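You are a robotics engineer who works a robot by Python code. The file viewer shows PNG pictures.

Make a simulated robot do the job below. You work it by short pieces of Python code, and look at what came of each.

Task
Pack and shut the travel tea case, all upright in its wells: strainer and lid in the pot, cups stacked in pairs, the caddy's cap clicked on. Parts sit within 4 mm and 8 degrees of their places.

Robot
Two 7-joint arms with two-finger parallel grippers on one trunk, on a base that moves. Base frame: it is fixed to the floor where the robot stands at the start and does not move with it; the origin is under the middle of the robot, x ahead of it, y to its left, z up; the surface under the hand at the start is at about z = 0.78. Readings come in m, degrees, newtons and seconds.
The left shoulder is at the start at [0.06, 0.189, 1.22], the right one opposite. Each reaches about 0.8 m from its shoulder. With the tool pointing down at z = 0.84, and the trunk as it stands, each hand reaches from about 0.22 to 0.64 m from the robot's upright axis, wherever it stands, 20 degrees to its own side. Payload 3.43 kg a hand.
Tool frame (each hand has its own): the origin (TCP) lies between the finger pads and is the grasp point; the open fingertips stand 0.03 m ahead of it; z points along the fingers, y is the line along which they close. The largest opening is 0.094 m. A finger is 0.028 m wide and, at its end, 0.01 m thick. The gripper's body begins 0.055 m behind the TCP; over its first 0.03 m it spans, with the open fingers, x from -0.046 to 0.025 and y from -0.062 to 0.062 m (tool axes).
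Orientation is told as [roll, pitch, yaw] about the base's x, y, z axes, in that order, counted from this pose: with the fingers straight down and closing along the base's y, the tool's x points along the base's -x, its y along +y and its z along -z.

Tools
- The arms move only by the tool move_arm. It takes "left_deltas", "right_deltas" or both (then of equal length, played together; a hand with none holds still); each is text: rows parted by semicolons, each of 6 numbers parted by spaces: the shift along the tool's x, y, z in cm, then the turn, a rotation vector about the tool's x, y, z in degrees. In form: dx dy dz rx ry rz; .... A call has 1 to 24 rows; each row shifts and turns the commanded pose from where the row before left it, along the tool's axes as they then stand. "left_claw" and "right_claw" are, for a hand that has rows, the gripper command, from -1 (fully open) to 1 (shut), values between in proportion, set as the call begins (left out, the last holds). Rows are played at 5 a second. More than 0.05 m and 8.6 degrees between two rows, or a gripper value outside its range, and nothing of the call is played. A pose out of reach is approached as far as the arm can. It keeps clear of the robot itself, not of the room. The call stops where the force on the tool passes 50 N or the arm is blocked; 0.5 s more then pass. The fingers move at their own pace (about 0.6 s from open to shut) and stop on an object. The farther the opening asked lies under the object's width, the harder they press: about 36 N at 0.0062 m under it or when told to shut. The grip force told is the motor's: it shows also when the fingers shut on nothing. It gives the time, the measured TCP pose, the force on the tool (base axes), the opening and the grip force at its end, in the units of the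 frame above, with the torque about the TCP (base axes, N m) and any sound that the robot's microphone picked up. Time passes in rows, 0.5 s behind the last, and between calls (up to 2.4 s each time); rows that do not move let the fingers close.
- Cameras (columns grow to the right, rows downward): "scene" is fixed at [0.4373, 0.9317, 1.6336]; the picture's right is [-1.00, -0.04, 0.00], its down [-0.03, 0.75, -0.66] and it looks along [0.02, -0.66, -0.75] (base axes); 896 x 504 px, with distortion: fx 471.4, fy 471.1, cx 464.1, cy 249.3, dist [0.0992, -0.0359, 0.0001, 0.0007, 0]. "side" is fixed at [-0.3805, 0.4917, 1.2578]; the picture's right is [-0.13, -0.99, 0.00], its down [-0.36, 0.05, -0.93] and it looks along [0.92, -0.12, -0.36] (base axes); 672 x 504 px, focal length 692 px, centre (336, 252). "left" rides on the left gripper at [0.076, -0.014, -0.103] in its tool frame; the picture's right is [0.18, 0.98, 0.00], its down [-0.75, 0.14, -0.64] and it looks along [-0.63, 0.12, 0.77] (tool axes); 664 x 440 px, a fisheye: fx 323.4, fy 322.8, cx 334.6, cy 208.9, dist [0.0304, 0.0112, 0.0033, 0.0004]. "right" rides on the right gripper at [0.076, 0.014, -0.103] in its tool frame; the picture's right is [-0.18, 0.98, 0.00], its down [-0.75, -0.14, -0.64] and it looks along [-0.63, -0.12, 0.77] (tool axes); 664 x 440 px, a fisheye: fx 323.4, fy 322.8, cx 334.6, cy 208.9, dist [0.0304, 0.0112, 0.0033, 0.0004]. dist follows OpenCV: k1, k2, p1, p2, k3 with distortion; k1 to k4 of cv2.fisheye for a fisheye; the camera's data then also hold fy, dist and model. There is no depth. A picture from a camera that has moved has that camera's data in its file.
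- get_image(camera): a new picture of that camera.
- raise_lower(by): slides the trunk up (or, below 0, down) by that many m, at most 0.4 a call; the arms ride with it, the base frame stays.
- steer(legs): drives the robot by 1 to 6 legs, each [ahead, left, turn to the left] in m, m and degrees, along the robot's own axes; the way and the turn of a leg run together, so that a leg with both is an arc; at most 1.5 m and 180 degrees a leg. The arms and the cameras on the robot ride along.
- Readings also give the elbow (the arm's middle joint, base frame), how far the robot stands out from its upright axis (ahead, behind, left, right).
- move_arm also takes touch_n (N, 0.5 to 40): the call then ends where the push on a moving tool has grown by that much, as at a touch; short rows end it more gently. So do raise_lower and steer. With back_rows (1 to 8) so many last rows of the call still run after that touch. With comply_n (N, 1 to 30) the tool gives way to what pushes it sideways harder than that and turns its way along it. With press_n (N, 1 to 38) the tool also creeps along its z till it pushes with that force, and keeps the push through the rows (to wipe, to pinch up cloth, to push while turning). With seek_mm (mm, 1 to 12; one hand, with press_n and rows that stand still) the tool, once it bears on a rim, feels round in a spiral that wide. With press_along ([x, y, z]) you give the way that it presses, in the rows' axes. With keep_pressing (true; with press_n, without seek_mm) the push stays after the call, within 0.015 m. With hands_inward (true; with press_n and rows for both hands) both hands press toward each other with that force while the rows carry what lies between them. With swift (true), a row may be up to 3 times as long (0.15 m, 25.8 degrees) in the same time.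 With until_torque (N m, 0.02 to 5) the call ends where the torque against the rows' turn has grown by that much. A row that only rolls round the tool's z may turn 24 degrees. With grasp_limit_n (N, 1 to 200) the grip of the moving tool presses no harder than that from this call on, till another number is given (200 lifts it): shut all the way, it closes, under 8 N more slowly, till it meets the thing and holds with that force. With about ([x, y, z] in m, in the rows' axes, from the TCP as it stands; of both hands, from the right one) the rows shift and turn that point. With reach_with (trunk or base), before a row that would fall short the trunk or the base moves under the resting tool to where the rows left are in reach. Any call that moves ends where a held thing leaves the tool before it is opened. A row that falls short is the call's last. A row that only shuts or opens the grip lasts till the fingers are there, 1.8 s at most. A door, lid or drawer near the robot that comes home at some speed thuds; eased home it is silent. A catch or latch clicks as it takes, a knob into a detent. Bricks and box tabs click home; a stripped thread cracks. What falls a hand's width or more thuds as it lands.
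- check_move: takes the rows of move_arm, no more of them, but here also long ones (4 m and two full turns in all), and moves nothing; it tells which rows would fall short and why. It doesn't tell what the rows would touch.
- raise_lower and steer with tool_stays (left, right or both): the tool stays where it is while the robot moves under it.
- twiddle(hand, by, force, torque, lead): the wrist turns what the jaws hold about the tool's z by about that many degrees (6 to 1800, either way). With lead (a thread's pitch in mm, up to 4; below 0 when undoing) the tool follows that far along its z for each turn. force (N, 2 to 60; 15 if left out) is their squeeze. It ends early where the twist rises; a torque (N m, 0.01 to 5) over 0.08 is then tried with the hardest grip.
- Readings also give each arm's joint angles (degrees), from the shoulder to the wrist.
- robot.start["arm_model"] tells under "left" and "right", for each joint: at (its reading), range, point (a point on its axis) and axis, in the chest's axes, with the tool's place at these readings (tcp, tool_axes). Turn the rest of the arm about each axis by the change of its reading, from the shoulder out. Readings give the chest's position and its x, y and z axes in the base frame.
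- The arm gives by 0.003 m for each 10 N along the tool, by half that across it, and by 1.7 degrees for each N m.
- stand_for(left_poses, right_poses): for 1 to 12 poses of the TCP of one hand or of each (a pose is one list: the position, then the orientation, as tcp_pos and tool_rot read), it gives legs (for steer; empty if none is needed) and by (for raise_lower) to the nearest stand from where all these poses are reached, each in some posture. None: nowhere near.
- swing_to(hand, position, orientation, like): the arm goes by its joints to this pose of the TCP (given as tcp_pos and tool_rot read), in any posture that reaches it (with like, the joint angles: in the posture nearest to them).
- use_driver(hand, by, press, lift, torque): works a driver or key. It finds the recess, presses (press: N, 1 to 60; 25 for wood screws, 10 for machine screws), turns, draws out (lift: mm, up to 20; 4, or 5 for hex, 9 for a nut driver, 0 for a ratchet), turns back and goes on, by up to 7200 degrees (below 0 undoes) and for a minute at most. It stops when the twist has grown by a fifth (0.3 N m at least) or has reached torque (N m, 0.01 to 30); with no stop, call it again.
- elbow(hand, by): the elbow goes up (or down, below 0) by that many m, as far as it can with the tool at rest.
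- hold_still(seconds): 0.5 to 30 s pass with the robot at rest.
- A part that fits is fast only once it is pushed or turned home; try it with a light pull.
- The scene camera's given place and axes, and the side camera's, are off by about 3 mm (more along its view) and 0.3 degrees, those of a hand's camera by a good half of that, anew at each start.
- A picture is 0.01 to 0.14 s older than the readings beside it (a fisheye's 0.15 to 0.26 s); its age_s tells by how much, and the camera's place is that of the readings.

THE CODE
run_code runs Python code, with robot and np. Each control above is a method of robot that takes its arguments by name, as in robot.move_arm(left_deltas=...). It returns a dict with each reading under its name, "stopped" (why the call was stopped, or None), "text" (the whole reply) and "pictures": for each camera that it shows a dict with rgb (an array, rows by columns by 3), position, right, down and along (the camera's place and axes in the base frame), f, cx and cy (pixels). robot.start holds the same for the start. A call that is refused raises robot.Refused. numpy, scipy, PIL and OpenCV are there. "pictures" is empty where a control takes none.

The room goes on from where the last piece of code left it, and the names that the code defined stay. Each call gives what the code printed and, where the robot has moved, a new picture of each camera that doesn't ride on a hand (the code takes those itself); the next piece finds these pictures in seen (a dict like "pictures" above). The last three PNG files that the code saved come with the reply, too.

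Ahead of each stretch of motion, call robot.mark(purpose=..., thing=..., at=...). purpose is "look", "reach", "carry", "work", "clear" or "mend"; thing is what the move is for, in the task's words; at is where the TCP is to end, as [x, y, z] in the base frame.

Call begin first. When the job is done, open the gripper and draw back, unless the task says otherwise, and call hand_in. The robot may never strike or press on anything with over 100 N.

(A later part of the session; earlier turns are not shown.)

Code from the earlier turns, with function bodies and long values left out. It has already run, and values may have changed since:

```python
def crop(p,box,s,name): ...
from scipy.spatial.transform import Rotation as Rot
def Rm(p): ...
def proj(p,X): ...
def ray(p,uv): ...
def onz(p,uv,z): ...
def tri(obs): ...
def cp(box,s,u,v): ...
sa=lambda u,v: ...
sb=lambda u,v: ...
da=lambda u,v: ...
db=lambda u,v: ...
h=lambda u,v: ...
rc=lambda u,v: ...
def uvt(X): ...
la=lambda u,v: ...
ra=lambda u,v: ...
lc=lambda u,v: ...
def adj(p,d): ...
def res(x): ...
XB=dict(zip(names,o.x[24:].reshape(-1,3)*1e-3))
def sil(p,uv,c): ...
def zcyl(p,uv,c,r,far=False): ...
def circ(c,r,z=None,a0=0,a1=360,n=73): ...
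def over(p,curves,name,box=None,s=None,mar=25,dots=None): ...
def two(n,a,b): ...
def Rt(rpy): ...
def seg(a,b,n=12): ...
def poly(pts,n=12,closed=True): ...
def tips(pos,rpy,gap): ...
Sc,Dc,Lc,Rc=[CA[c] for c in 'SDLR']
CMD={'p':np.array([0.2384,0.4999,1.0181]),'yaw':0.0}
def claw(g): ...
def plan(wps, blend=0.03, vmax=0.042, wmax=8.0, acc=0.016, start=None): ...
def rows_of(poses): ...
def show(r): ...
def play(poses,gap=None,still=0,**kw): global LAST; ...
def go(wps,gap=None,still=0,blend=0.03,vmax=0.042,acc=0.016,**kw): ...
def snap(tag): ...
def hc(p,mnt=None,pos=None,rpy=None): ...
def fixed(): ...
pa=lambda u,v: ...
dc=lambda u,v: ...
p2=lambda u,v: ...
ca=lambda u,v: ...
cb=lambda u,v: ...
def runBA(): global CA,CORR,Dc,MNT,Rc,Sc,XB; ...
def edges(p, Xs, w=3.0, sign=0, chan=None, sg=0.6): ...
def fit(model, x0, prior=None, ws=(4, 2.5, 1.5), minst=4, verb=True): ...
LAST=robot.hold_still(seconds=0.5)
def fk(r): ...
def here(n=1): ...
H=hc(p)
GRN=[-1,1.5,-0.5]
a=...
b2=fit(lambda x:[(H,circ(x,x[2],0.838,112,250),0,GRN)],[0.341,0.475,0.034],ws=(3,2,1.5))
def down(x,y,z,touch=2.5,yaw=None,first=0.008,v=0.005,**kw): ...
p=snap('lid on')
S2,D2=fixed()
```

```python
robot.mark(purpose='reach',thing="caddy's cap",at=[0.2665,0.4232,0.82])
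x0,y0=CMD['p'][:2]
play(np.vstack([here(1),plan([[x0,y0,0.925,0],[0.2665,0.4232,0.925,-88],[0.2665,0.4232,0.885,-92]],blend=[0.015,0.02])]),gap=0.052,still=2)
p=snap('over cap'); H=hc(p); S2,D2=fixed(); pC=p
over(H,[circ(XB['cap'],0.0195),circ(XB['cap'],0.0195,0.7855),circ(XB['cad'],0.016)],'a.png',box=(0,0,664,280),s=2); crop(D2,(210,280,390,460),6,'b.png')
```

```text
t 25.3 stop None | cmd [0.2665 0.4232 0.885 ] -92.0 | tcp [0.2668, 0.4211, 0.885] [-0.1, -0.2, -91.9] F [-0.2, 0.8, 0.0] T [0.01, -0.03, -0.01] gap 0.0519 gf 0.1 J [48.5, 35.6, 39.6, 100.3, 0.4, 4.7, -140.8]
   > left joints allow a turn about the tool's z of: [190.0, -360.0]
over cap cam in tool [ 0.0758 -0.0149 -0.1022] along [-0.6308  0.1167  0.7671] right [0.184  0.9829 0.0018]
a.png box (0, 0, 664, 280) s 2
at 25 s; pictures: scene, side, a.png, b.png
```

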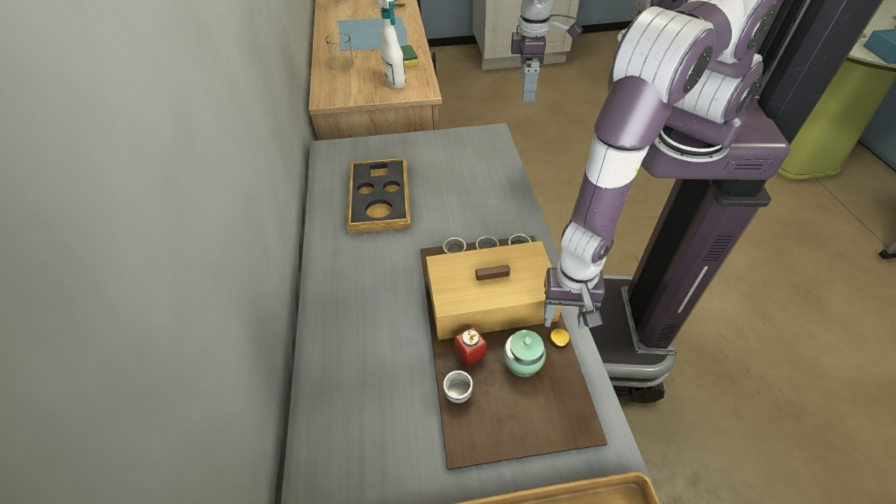

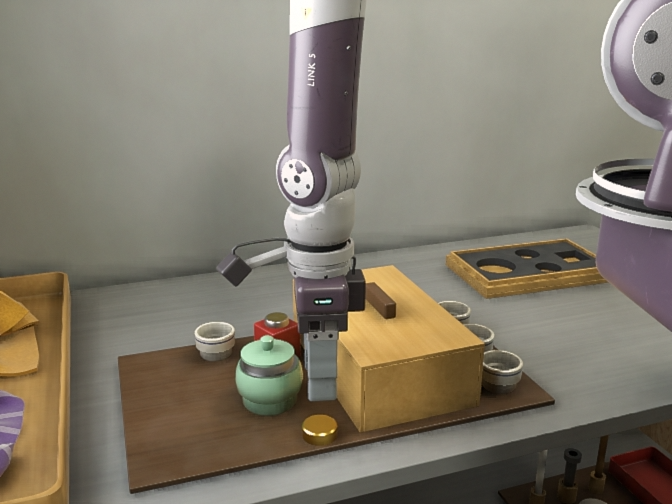

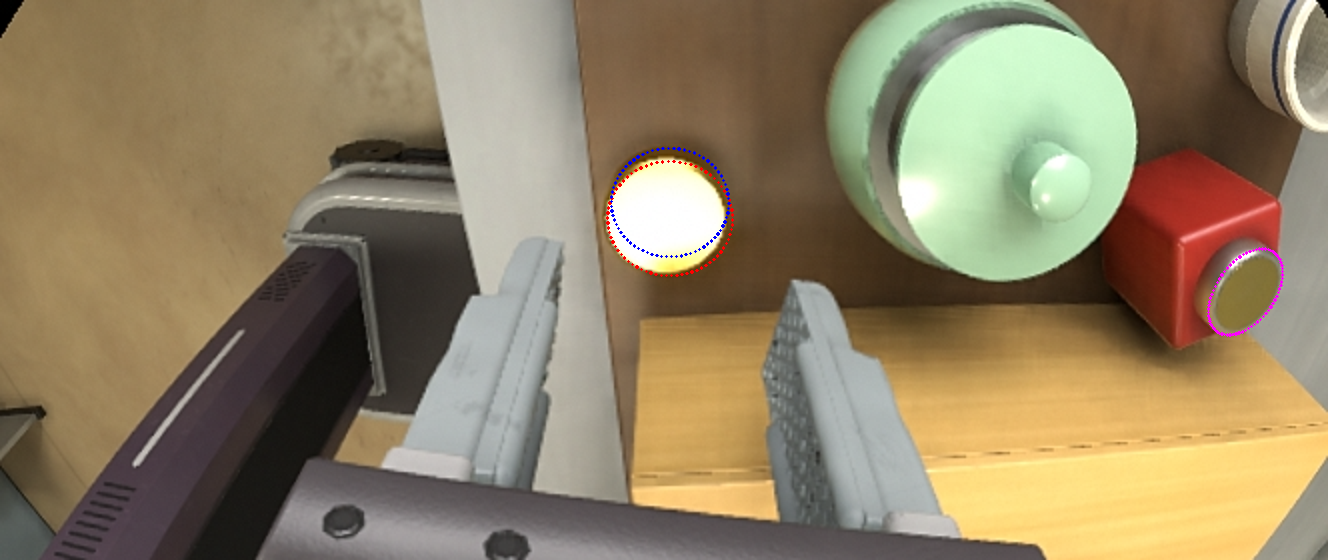

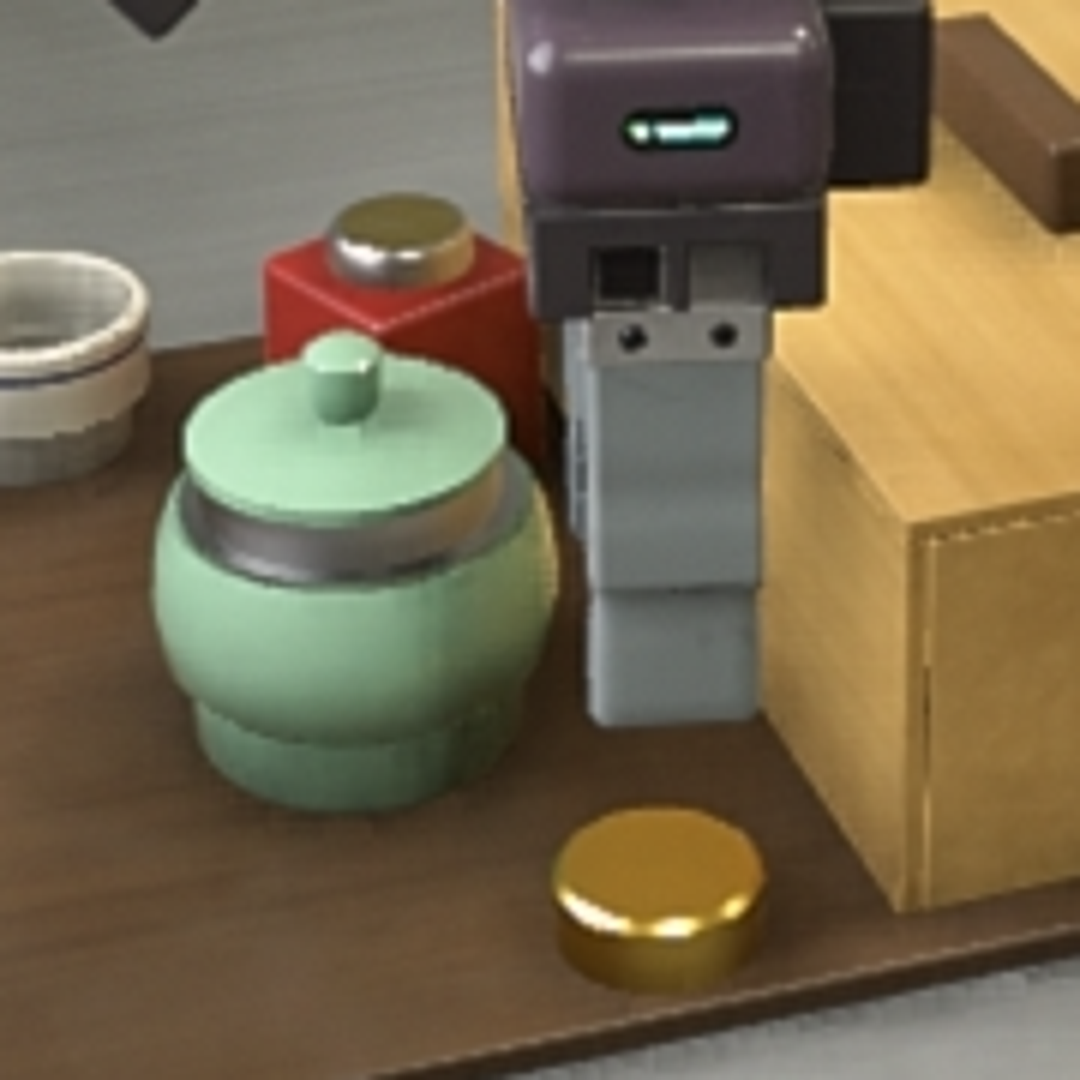

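```python
r=go([[0.2660,0.4245,0.87,-92],[0.2660,0.4245,0.8195,-92]],blend=0.005,vmax=0.025,acc=0.012)
assert not r['stopped']
robot.mark(purpose='carry',thing="caddy's cap",at=[0.4459,0.4605,0.872])
play(here(4),gap=0,grasp_limit_n=32)
pG=snap('cap gripped'); Sg,Dg=fixed()
assert 0.03<LAST['left_finger_gap']<0.042
go([[0.2660,0.4245,0.935,-92],[0.4459,0.4612,0.935,-82],[0.4459,0.4612,0.90,-82]],blend=[0.025,0.025],still=2)
p=snap('cap over caddy'); H=hc(p); S2,D2=fixed()
crop(D2,(230,260,330,350),10,'a.png'); crop(p,(220,40,460,220),5,'b.png'); crop(pG,(220,40,460,220),5,'c.png')
```

```text
t 26.6 stop None | cmd [0.266  0.4245 0.8195] -92.0 | tcp [0.2661, 0.4237, 0.8201] [-0.1, -0.2, -91.8] F [0.0, 0.4, -0.8] T [0.0, 0.03, -0.03] gap 0.0519 gf 0.0 J [48.9, 42.4, 50.4, 84.6, 0.6, 2.8, -141.3]
   > left joints allow a turn about the tool's z of: [190.0, -360.0]
t 27.9 stop None | cmd [0.266  0.4245 0.8195] -92.0 | tcp [0.2666, 0.4236, 0.8197] [-0.2, -0.1, -91.7] F [-0.3, -0.9, -0.6] T [-0.02, 0.02, 0.01] gap 0.0367 gf 32.0 J [48.7, 42.3, 50.7, 84.2, -2.7, 2.8, -137.8]
   > left joints allow a turn about the tool's z of: [190.0, -360.0]
cap gripped cam in tool [ 0.0761 -0.015  -0.1013] along [-0.6313  0.1161  0.7667] right [0.1817 0.9834 0.0007]
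t 30.5 stop None | cmd [0.4459 0.4612 0.9   ] -82.0 | tcp [0.4467, 0.4623, 0.9013] [-0.3, -0.3, -82.2] F [-1.1, 0.2, 0.0] T [0.01, 0.01, 0.0] gap 0.0367 gf 32.5 J [35.1, 52.2, 28.4, 64.1, -0.1, 35.5, -117.1]
   > left joints allow a turn about the tool's z of: [50.0, -290.0]
cap over caddy cam in tool [ 0.075  -0.015  -0.1021] along [-0.6279  0.1202  0.769 ] right [ 0.1864  0.9825 -0.0014]
at 31 s; pictures: scene, side, a.png, b.png, c.png
```

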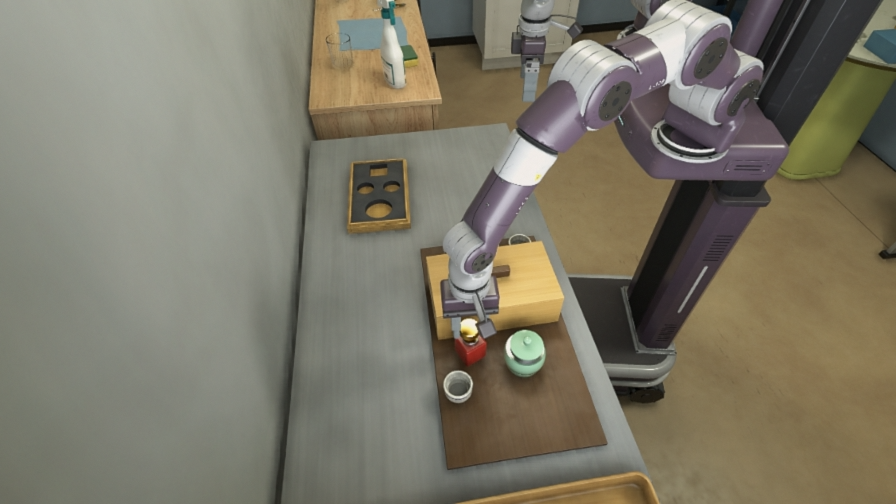

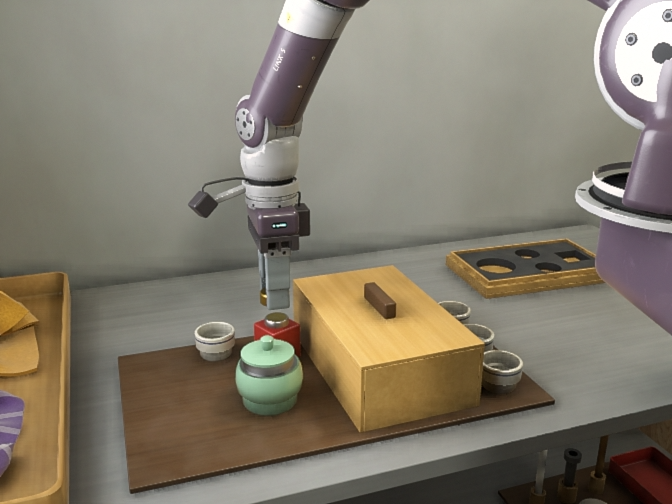

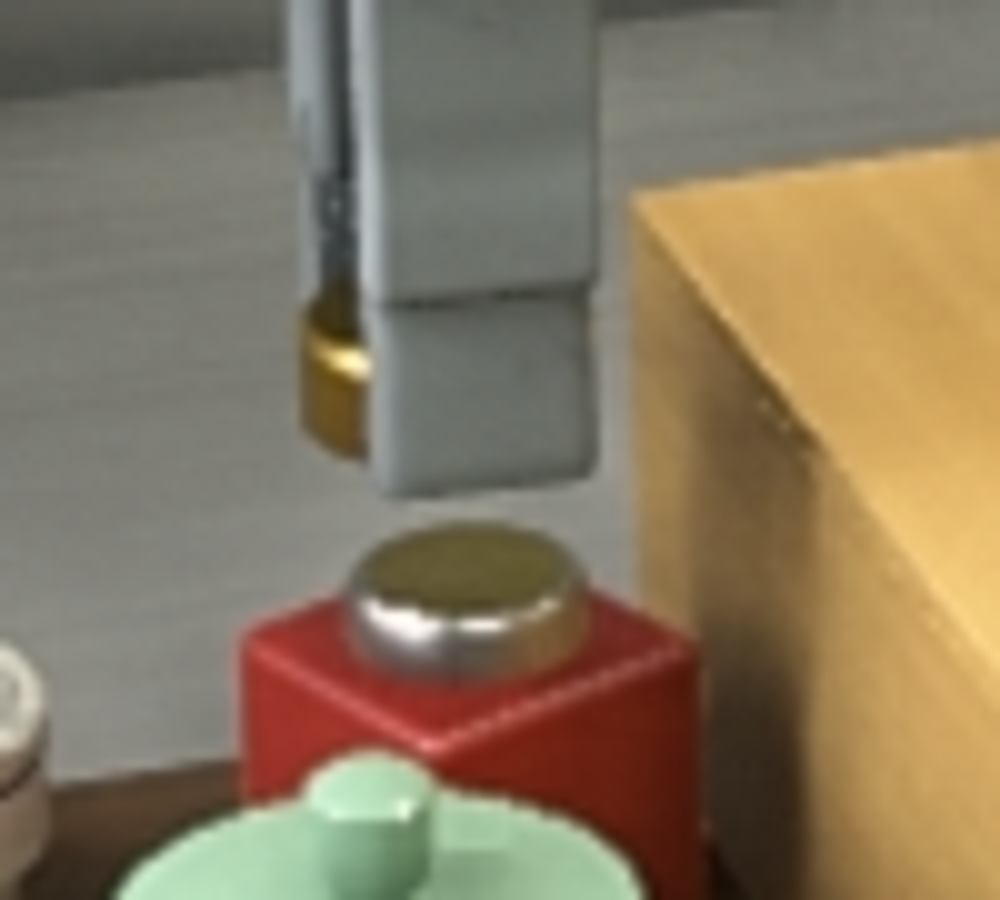

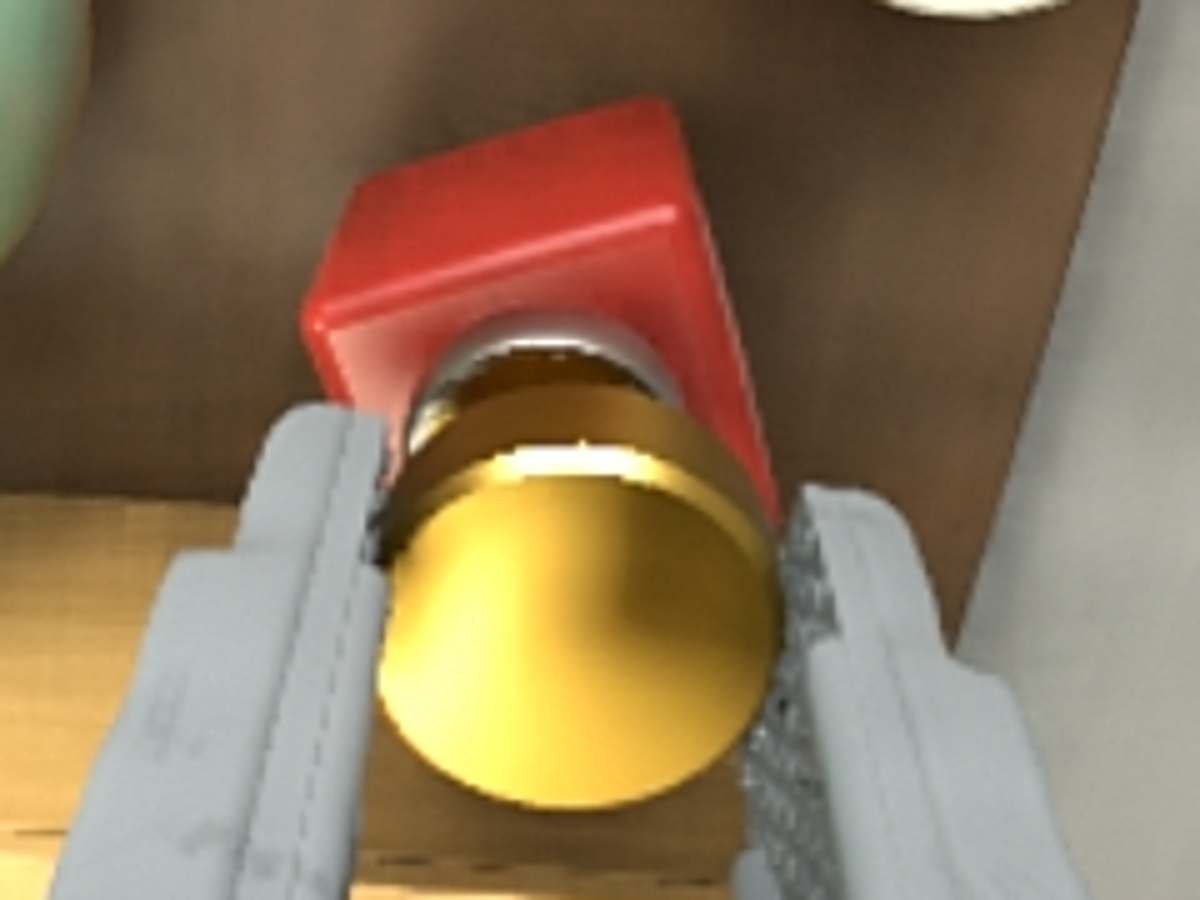

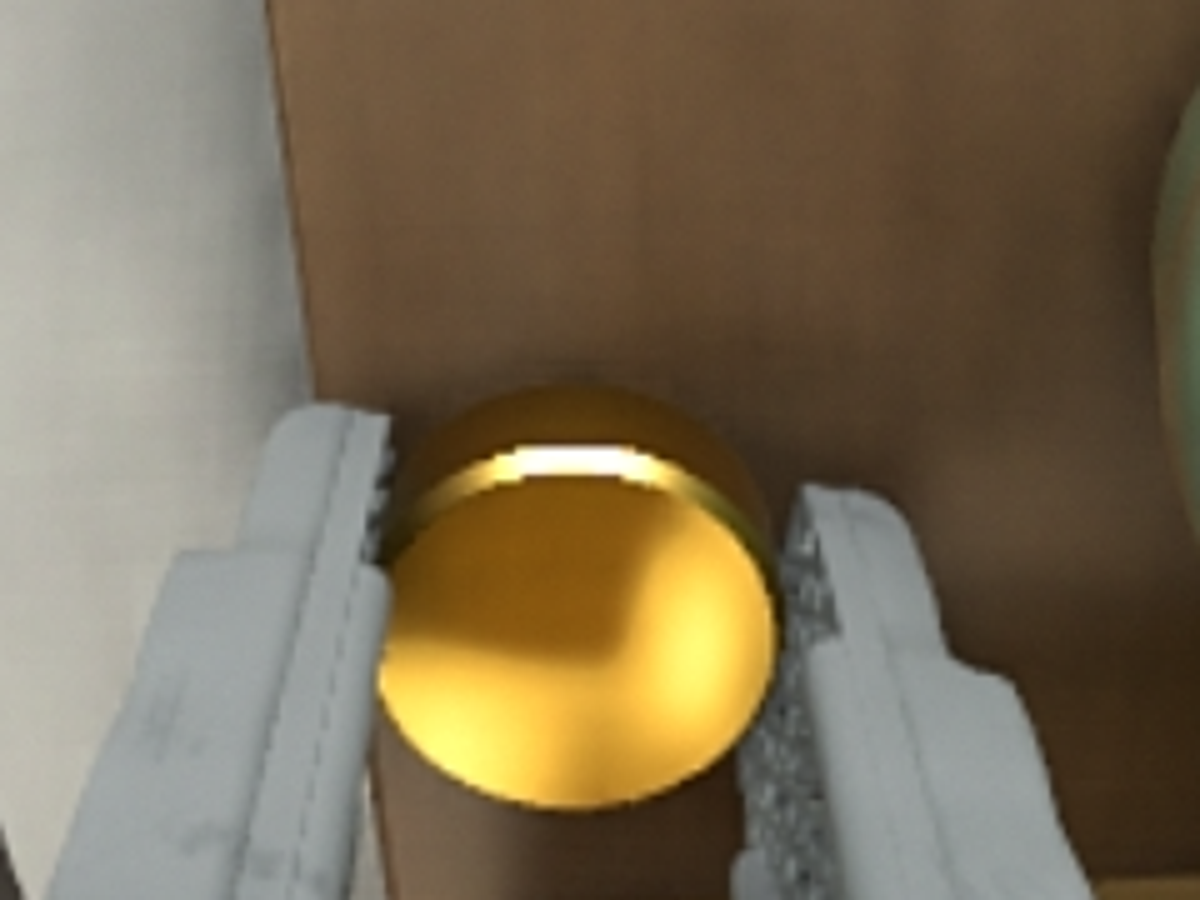

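```python
pCC=p; D_cc=D2
RED=[1,-1,0]; 
# cap size from the start pictures
cc=fit(lambda x:[(Dc,np.array([[x[0],x[1]+x[2],z] for z in np.linspace(0.788,0.797,8)]),0,[1,0,-1]),(Dc,np.array([[x[0],x[1]-x[2],z] for z in np.linspace(0.788,0.797,8)]),0,[1,0,-1])],[0.2665,0.4232,0.0195],prior=[1e-5,1,1],ws=(2,1.5))
# held cap: near bottom arc, near edge of flat top, far silhouette
hcap=fit(lambda x:[(H,circ(x,0.0192,0.866,40,160),0,[1,0,-1]),(H,circ(x,0.0186,x[2],-150,-20),0)],[0.4459,0.4612,0.880],ws=(3,2,1.5))
neck=fit(lambda x:[(H,circ(x,x[2],0.8362,50,190),0,RED)],[0.4459,0.4605,0.016],ws=(4,2,1.5))
neck2=fit(lambda x:[(H,circ(x,0.016,0.8362,50,190),0,RED)],neck[:2],ws=(2,1.5))
dd=lambda u,v:cp((230,260),10,u,v)
def atx(p,uv,x): d=ray(p,uv); return p['position']+d*(x-p['position'][0])/d[0]
print('side: cap left edge',atx(D2,dd(302,385),0.446),'neck',atx(D2,dd(345,610),0.446),atx(D2,dd(591,605),0.446),'top',atx(D2,dd(467,567),0.446))
over(H,[circ(hcap,0.0192,0.866),circ(hcap,0.0186),circ(neck2,0.016,0.8362),circ(neck2,0.0135,0.8466)],'a.png',mar=15)
```

```text
fit [0.2665 0.4235 0.0195] [(8, 0.24), (6, 0.19)]
  fit [0.4459 0.4602 0.8819] [(50, 0.32), (73, 0.19)]
  fit [0.4435 0.459  0.0156] [(73, 0.19)]
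  fit [0.4437 0.4586] [(73, 0.19)]
side: cap left edge [0.446  0.4811 0.8749] neck [0.446  0.4767 0.8419] [0.446  0.4442 0.8405] top [0.446  0.4604 0.8471]
a.png box (277, 85, 390, 216) s 8
at 31 s; pictures: a.png
```

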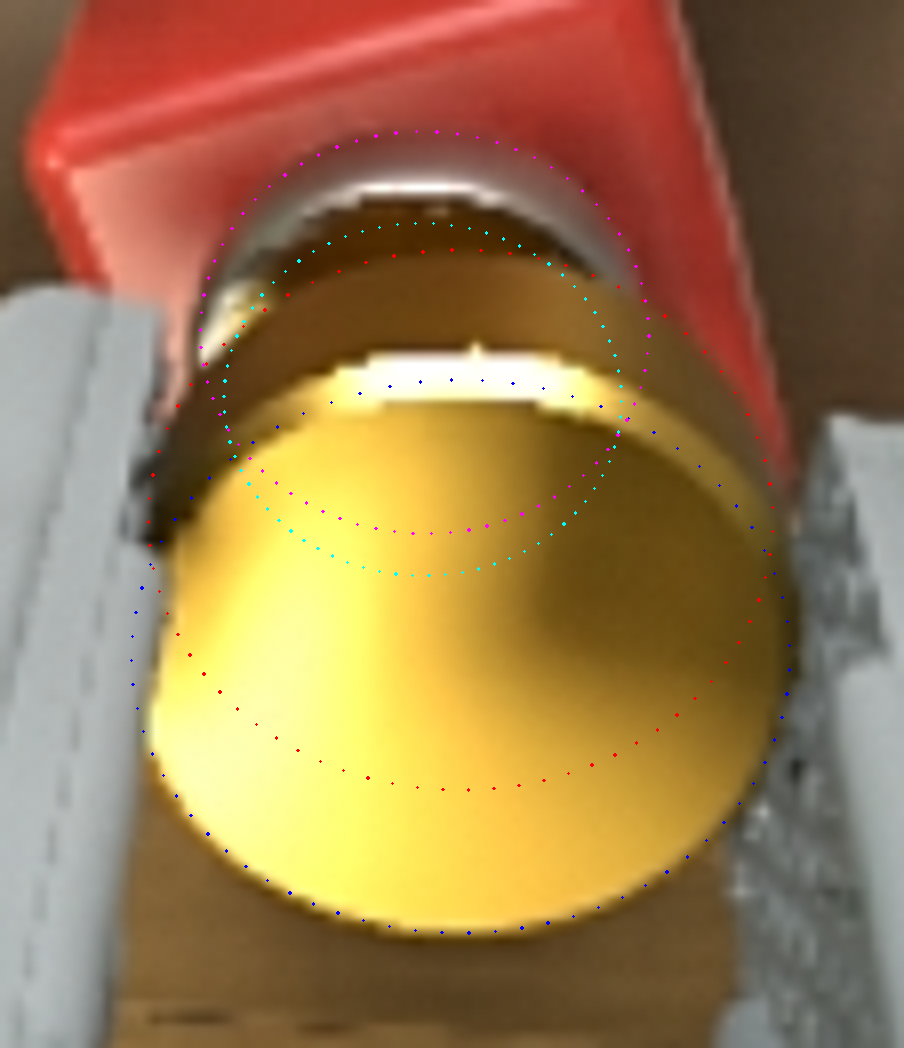

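```python
go([[0.4438,0.4598,0.884,-82]],still=2,vmax=0.01)
p=snap('cap near neck'); H=hc(p); S2,D2=fixed()
def boxedges(x,w=0.022,z0=0.7865,z1=0.8362):
    R=Rot.from_euler('z',x[2]*1000,degrees=True).as_matrix(); c=np.array([x[0],x[1],0])
    return lambda a,b: c+seg([a[0]*w,a[1]*w,z0+(z1-z0)*a[2]],[b[0]*w,b[1]*w,z0+(z1-z0)*b[2]],25)@R.T
def cadmodel(Hh):
    def m(x):
        e=boxedges(x)
        return [(Hh,e((-.8,1,0),(.8,1,0)),0,RED),(Hh,e((-.97,.97,.15),(-.97,.97,.85)),0,RED),(Hh,e((1,.97,.15),(1,.97,.85)),0,RED),(Hh,e((1,.8,.97),(1,-.1,.97)),0,RED)]
    return m
Hp=hc(pCC)
b0=fit(cadmodel(Hp),[0.4437,0.4586,0.0356],ws=(4,2,1.5)); b1=fit(cadmodel(H),b0,ws=(4,2,1.5),prior=[1,1,1e-5])
print('neck now',neck2+b1[:2]-b0[:2],'cap now',hcap[:2]+CMD['p'][:2]-pCC['cmd'][:2])
over(H,[m[1] for m in cadmodel(H)(b1)],'a.png',box=(250,50,420,210)); crop(D2,(230,260,330,350),10,'b.png')
```

```text
t 31.4 stop None | cmd [0.4438 0.4598 0.884 ] -82.0 | tcp [0.4429, 0.4581, 0.8844] [-0.3, -0.3, -82.2] F [0.1, 0.0, -0.2] T [0.0, 0.01, 0.03] gap 0.0367 gf 31.4 J [35.2, 54.1, 29.0, 63.4, -0.1, 33.7, -117.2]
   > left joints allow a turn about the tool's z of: [50.0, -290.0]
cap near neck cam in tool [ 0.077  -0.0126 -0.1025] along [-0.6288  0.1193  0.7684] right [ 0.1859  0.9826 -0.0004]
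  fit [0.4438 0.4604 0.0351] [(25, 0.06), (7, 1.51), (25, 0.07), (25, 0.13)]
  fit [0.4447 0.46   0.0351] [(25, 0.08), (0, None), (25, 0.09), (25, 0.11)]
neck now [0.4446 0.4583] cap now [0.4438 0.4588]
a.png box (250, 50, 420, 210) s 6
at 31 s; pictures: scene, side, a.png, b.png
```

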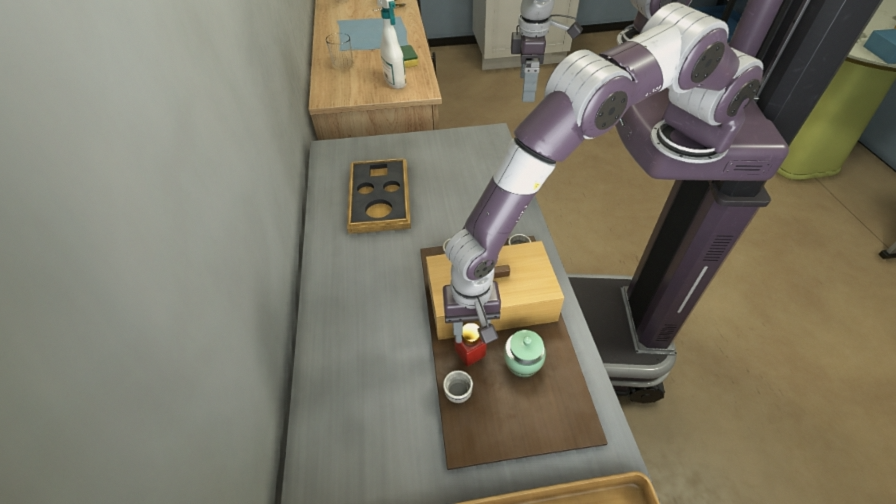

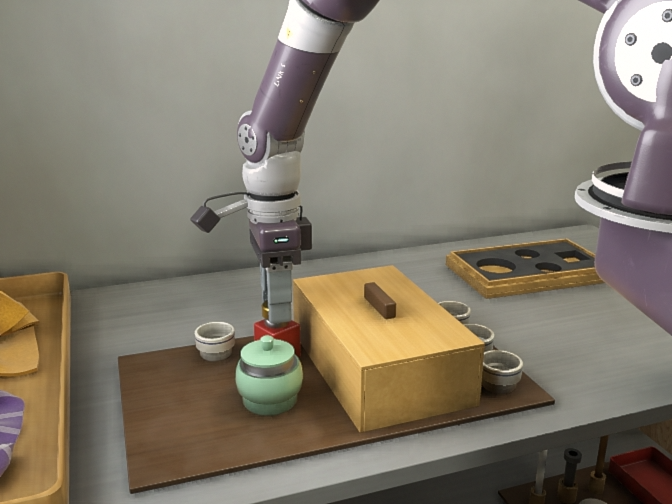

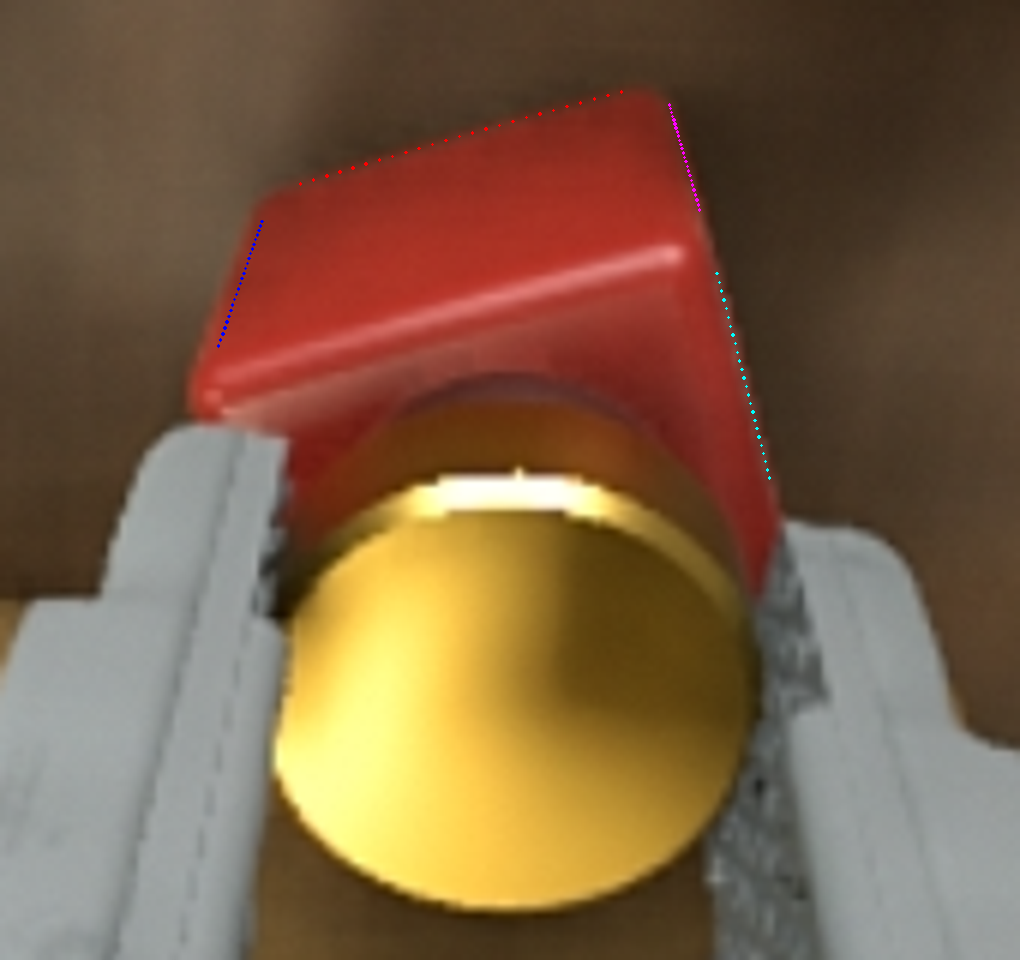

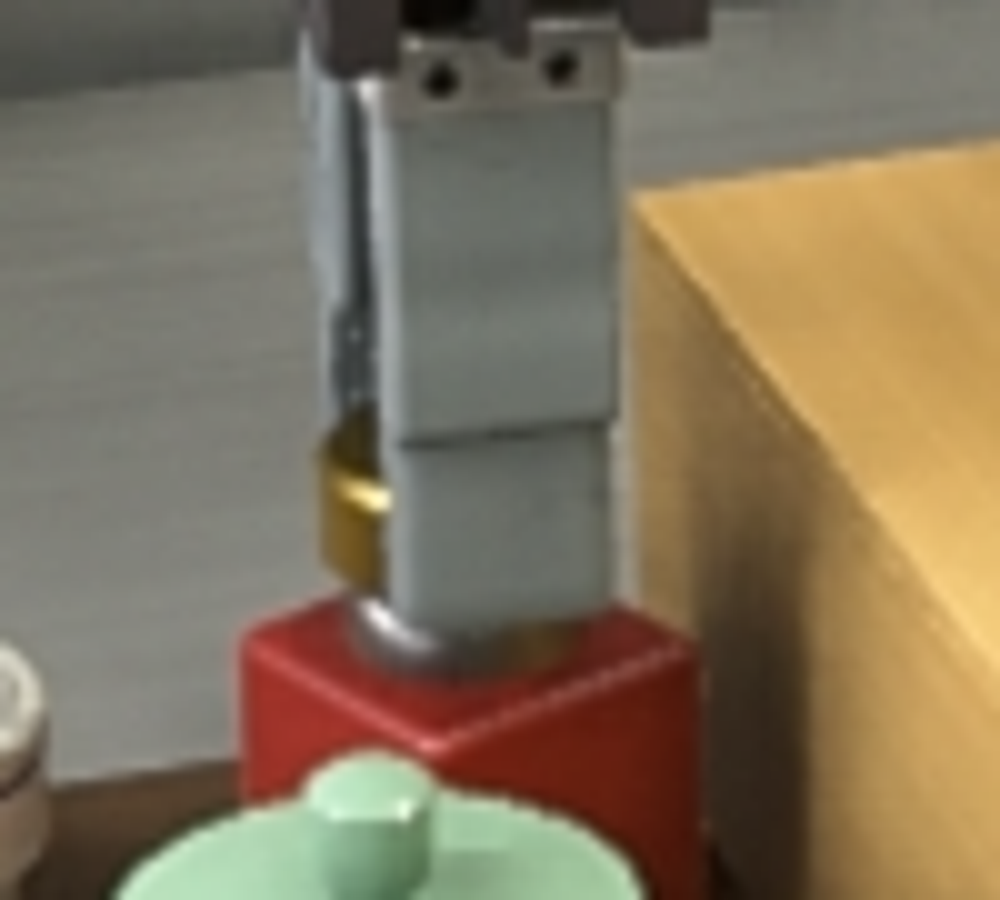

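```python
print(atx(D2,dd(320,520),0.446))
robot.mark(purpose='work',thing="caddy's cap",at=[0.4446,0.4598,0.871])
down(0.4446,0.4598,0.868,touch=5,first=0.002,v=0.002)
p=snap('cap on neck'); H=hc(p); S2,D2=fixed()
crop(p,(250,50,420,210),6,'a.png'); crop(D2,(230,260,330,350),10,'b.png')
```

```text
[0.446  0.4795 0.8552]
t 33.8 stop stopped in row 9 (left hand): the force on the tool changed by as much as was asked; the commanded pose now lies on the row's line, as far along as the tool got | cmd [0.4446 0.4598 0.868 ] -82.0 | tcp [0.4448, 0.461, 0.8709] [-0.2, -0.3, -82.2] F [-0.1, 0.6, 0.8] T [-0.02, 0.01, 0.0] gap 0.0367 gf 31.3 J [35.1, 56.3, 28.8, 61.9, -0.1, 33.2, -117.1]
   > left joints allow a turn about the tool's z of: [50.0, -290.0]
   > stopped in row 9 (left hand): the force on the tool changed by as much as was asked; the commanded pose now lies on the row's line, as far along as the tool got
z now 0.8712121766505511
cap on neck cam in tool [ 0.0751 -0.0155 -0.1028] along [-0.6279  0.1192  0.7691] right [ 0.1864  0.9825 -0.    ]
at 34 s; pictures: scene, side, a.png, b.png
```

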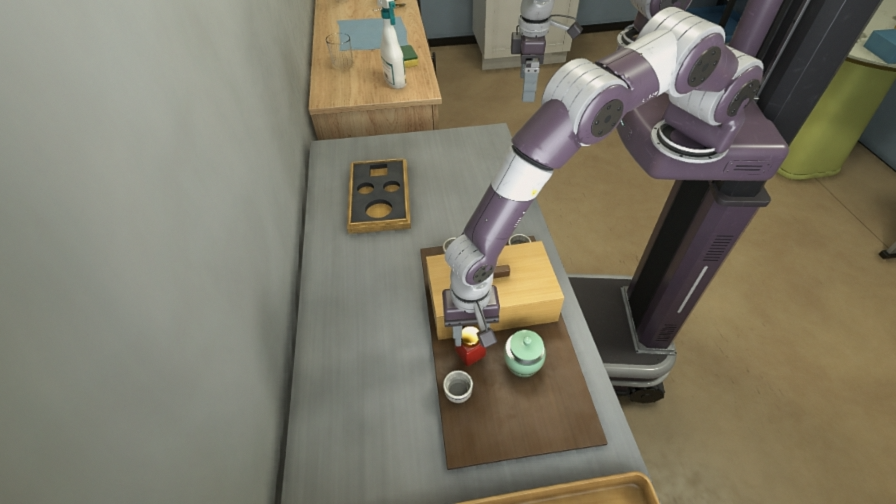

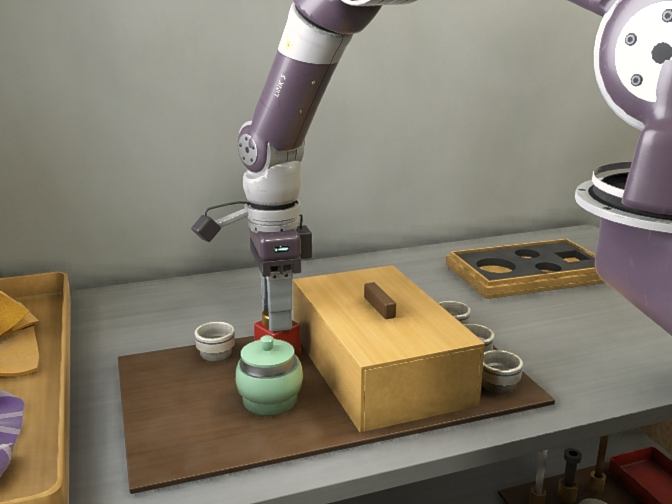

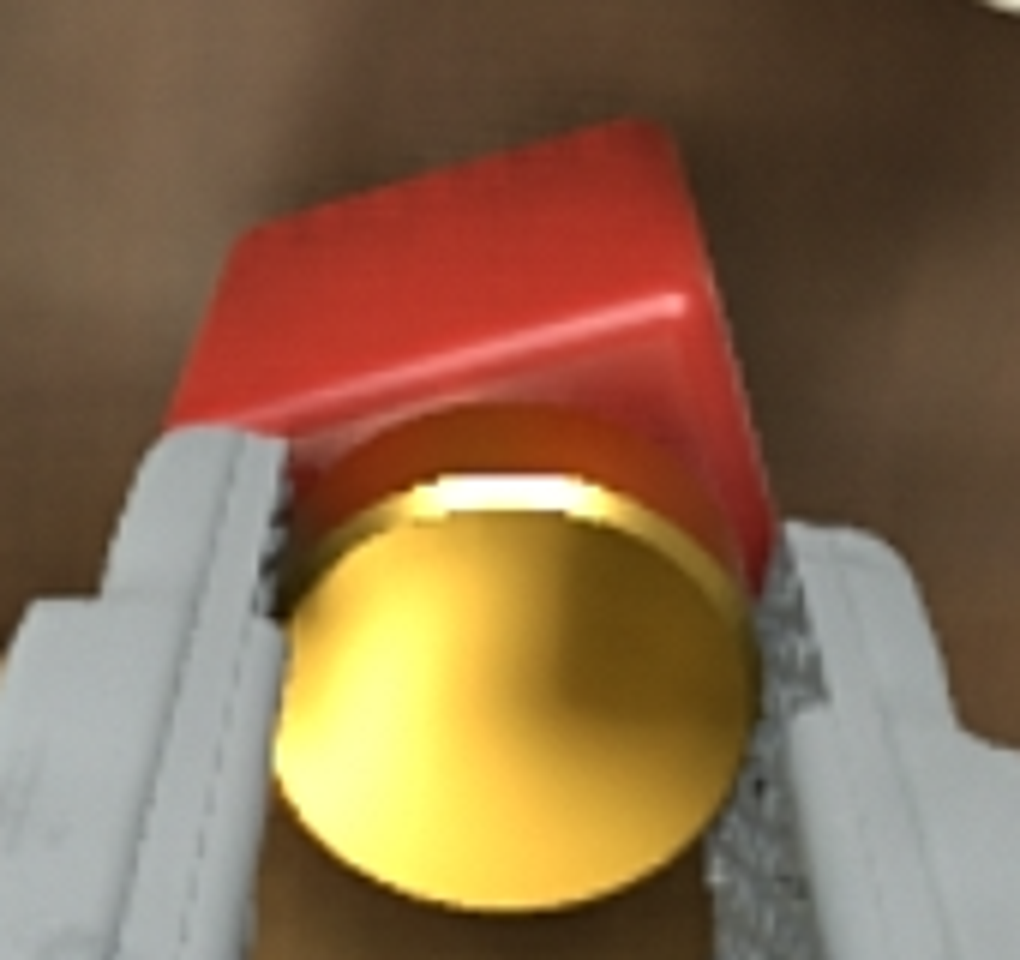

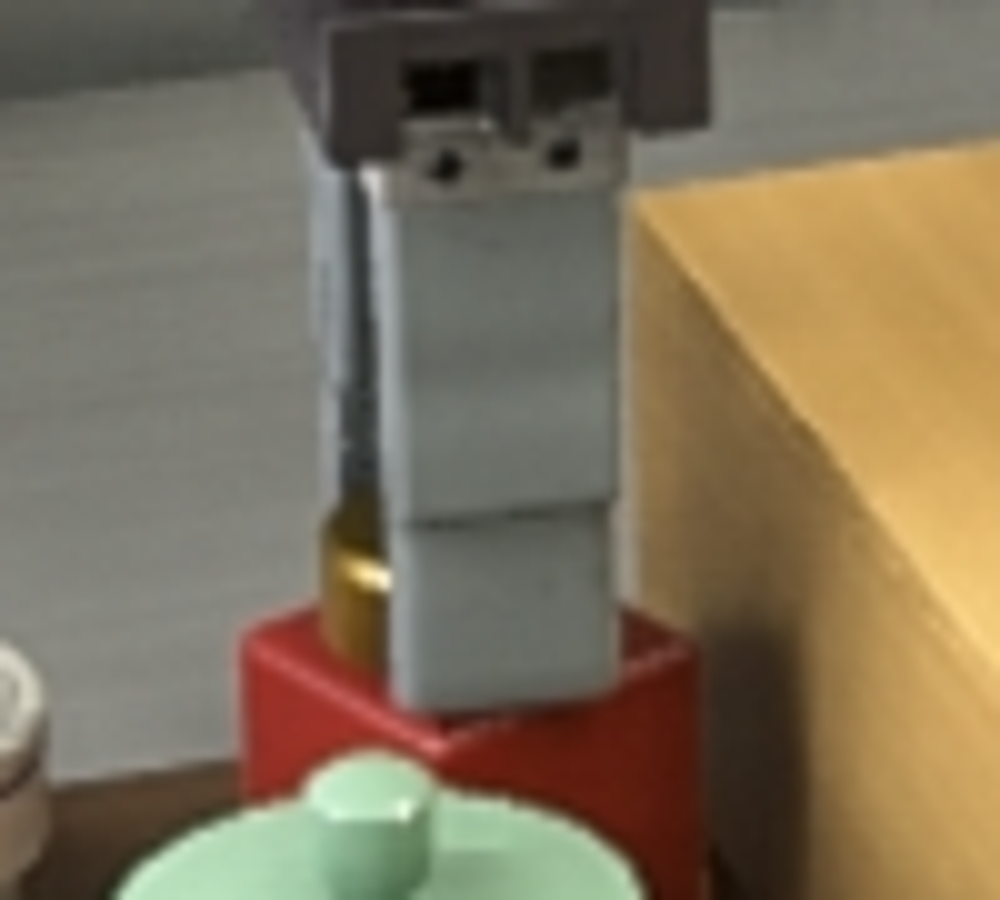

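```python
r=play(here(8),press_n=20)
print(r['text'])
p=snap('cap pressed'); H=hc(p); S2,D2=fixed()
crop(p,(250,50,420,210),6,'a.png'); crop(D2,(230,260,330,350),10,'b.png')
```

```text
t 35.6 stop None | cmd [0.4446 0.4598 0.8712] -82.0 | tcp [0.4443, 0.4591, 0.8708] [-0.2, -0.2, -82.2] F [-3.5, 0.7, 19.6] T [-0.14, 0.13, 0.0] gap 0.0367 gf 31.8 J [35.1, 57.2, 28.4, 61.1, -0.1, 33.5, -117.2]
   > left joints allow a turn about the tool's z of: [50.0, -290.0]
   > heard: snap
time: 35.6
left_tcp_pos: [0.4443, 0.4591, 0.8708]
left_tool_rot: [-0.2, -0.2, -82.2]
left_wrist_force: [-3.5, 0.7, 19.6]
left_mean force: [-2.34, 0.92, 16.66]
left_wrist_torque: [-0.14, 0.13, 0.0]
left_finger_gap: 0.0367
left_gripper_force: 31.8
left_joint angles: [35.1, 57.2, 28.4, 61.1, -0.1, 33.5, -117.2]
left_elbow: [0.3029, 0.3578, 1.2796]
right_tcp_pos: [0.3262, -0.1202, 1.061]
right_tool_rot: [0.0, -0.1, 0.0]
right_wrist_force: [0.2, -0.2, 0.4]
right_mean force: [0.08, -0.12, -0.08]
right_wrist_torque: [-0.01, 0.0, -0.01]
right_finger_gap: 0.0942
right_gripper_force: 0.0
right_joint angles: [-14.4, 8.3, 21.2, 125.5, -0.1, 25.0, 14.6]
right_elbow: [0.1886, -0.1581, 1.4956]
left joints allow a turn about the tool's z of: [50.0, -290.0]
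trunk travel left (down, up): [-0.791, 0.199]
robot x, y, heading: [0.004, 0.0016, -0.0]
stands out: [0.5, 0.23, 0.562, 0.269]
chest position: [-0.0015, -0.0008, 1.2195]
chest axes: [[1.0, 0.0, 0.0005], [0.0, 1.0, 0.0005], [-0.0005, -0.0005, 1.0]]
heard: snap
cap pressed cam in tool [ 0.0754 -0.0132 -0.1029] along [-0.6284  0.1193  0.7687] right [ 0.1861  0.9825 -0.0005]
at 36 s; pictures: scene, side, a.png, b.png
```

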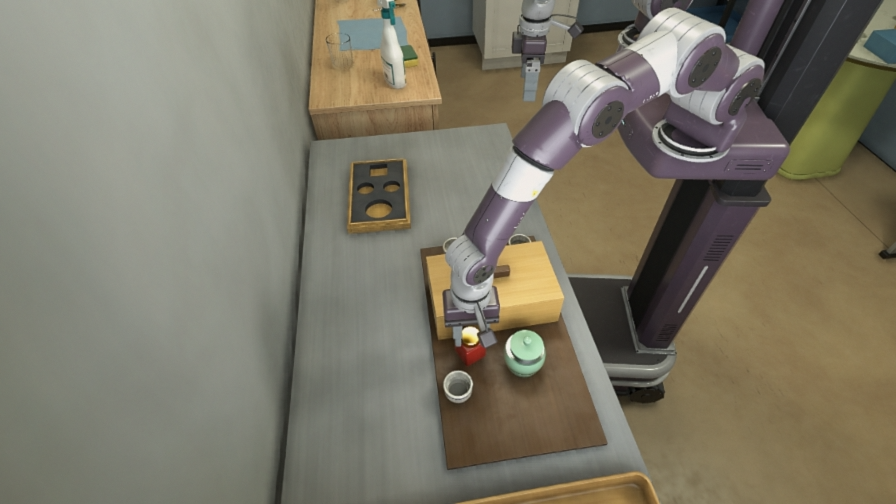

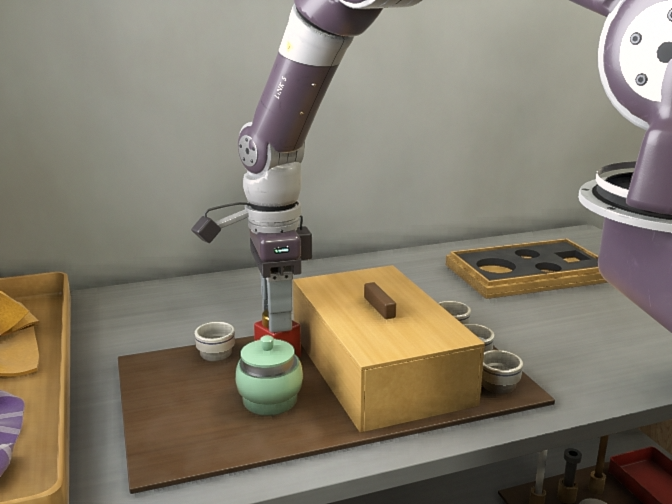

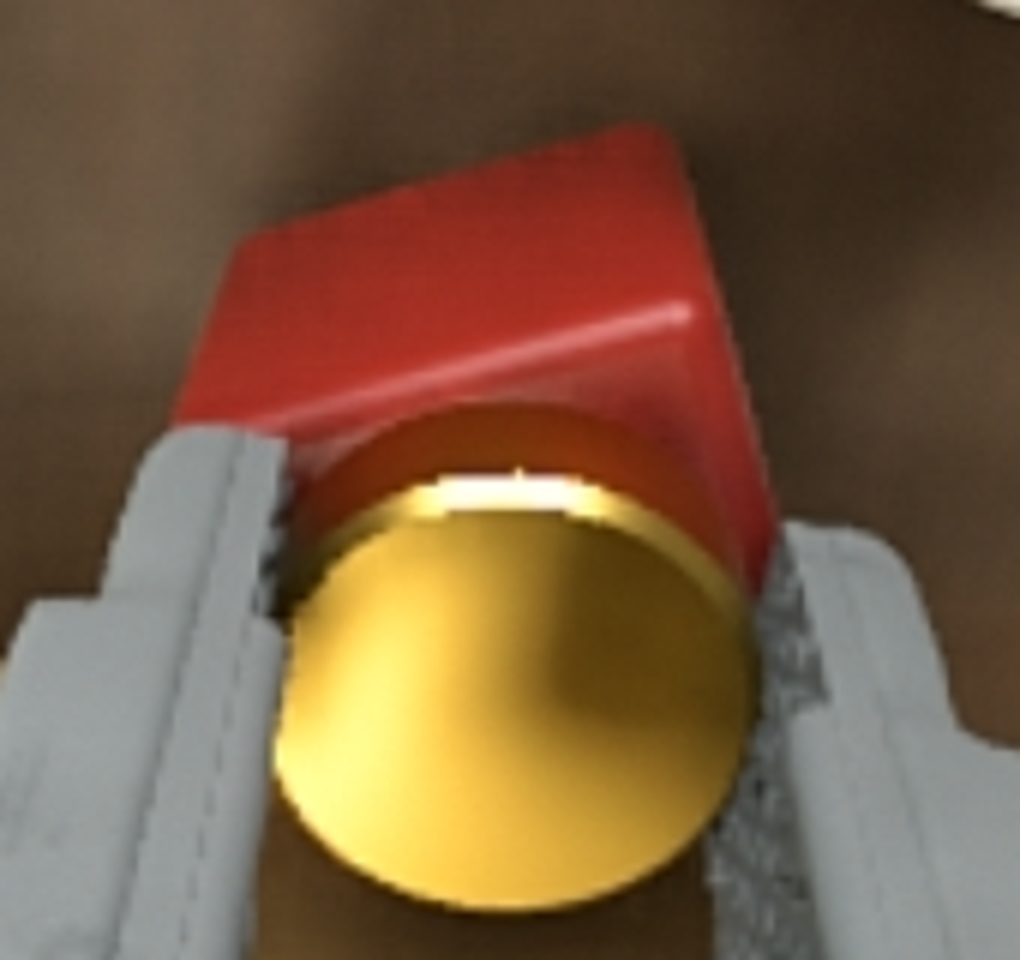

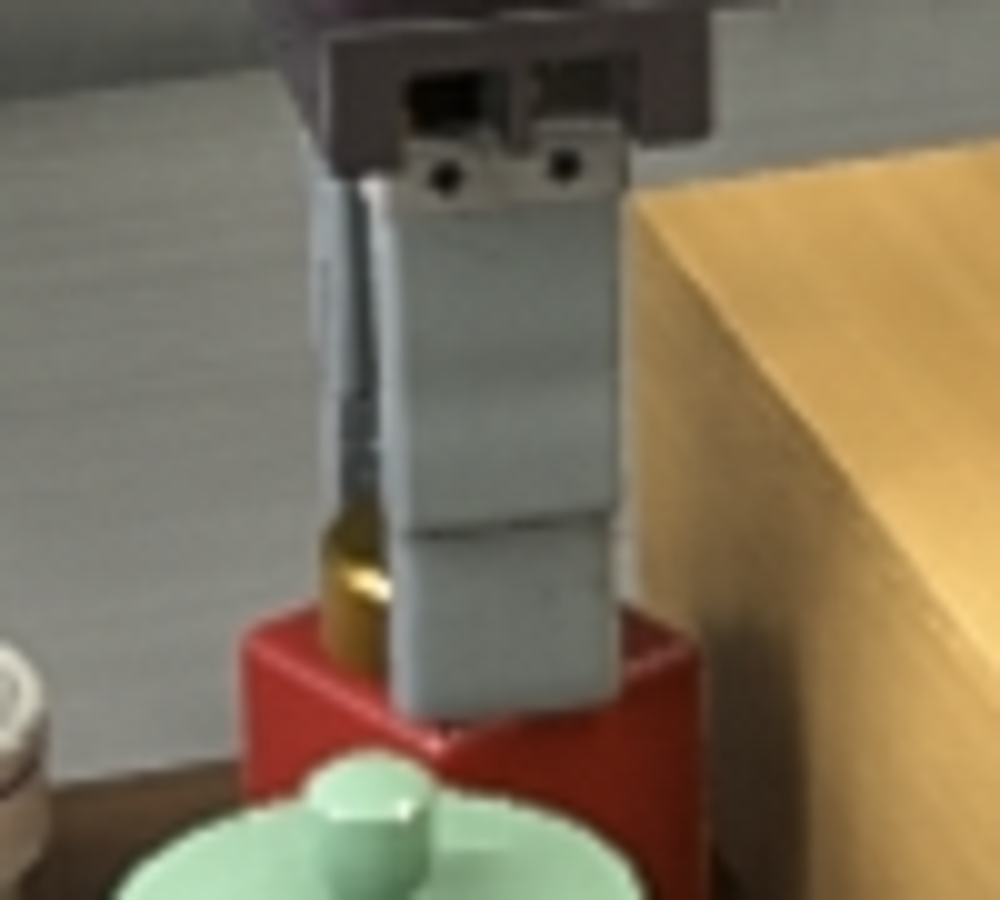

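```python
robot.mark(purpose='work',thing="caddy's cap",at=[0.4446,0.4598,0.879])
r=go([[0.4446,0.4598,CMD['p'][2]+0.011,-82]],vmax=0.004,acc=0.004,still=3)
p=snap('cap pulled'); H=hc(p); S2,D2=fixed(); print(r['left_mean force'],fk(r),p['position'])
crop(p,(250,50,420,210),6,'a.png'); crop(D2,(230,260,330,370),9,'b.png')
```

```text
t 37.1 stop None | cmd [0.4446 0.4598 0.8822] -82.0 | tcp [0.4448, 0.46, 0.8724] [-0.3, -0.3, -82.2] F [-0.1, 0.6, -0.8] T [-0.01, 0.0, 0.0] gap 0.0367 gf 31.6 J [35.1, 56.2, 28.8, 62.0, -0.1, 33.2, -117.1]
   > left joints allow a turn about the tool's z of: [50.0, -290.0]
cap pulled cam in tool [ 0.0742 -0.0134 -0.1019] along [-0.6285  0.1195  0.7686] right [ 0.1858  0.9826 -0.0008]
[-0.03, 0.14, -1.07] [0.4443 0.4584 0.8729] [0.4219 0.5323 0.974 ]
at 37 s; pictures: scene, side, a.png, b.png
```

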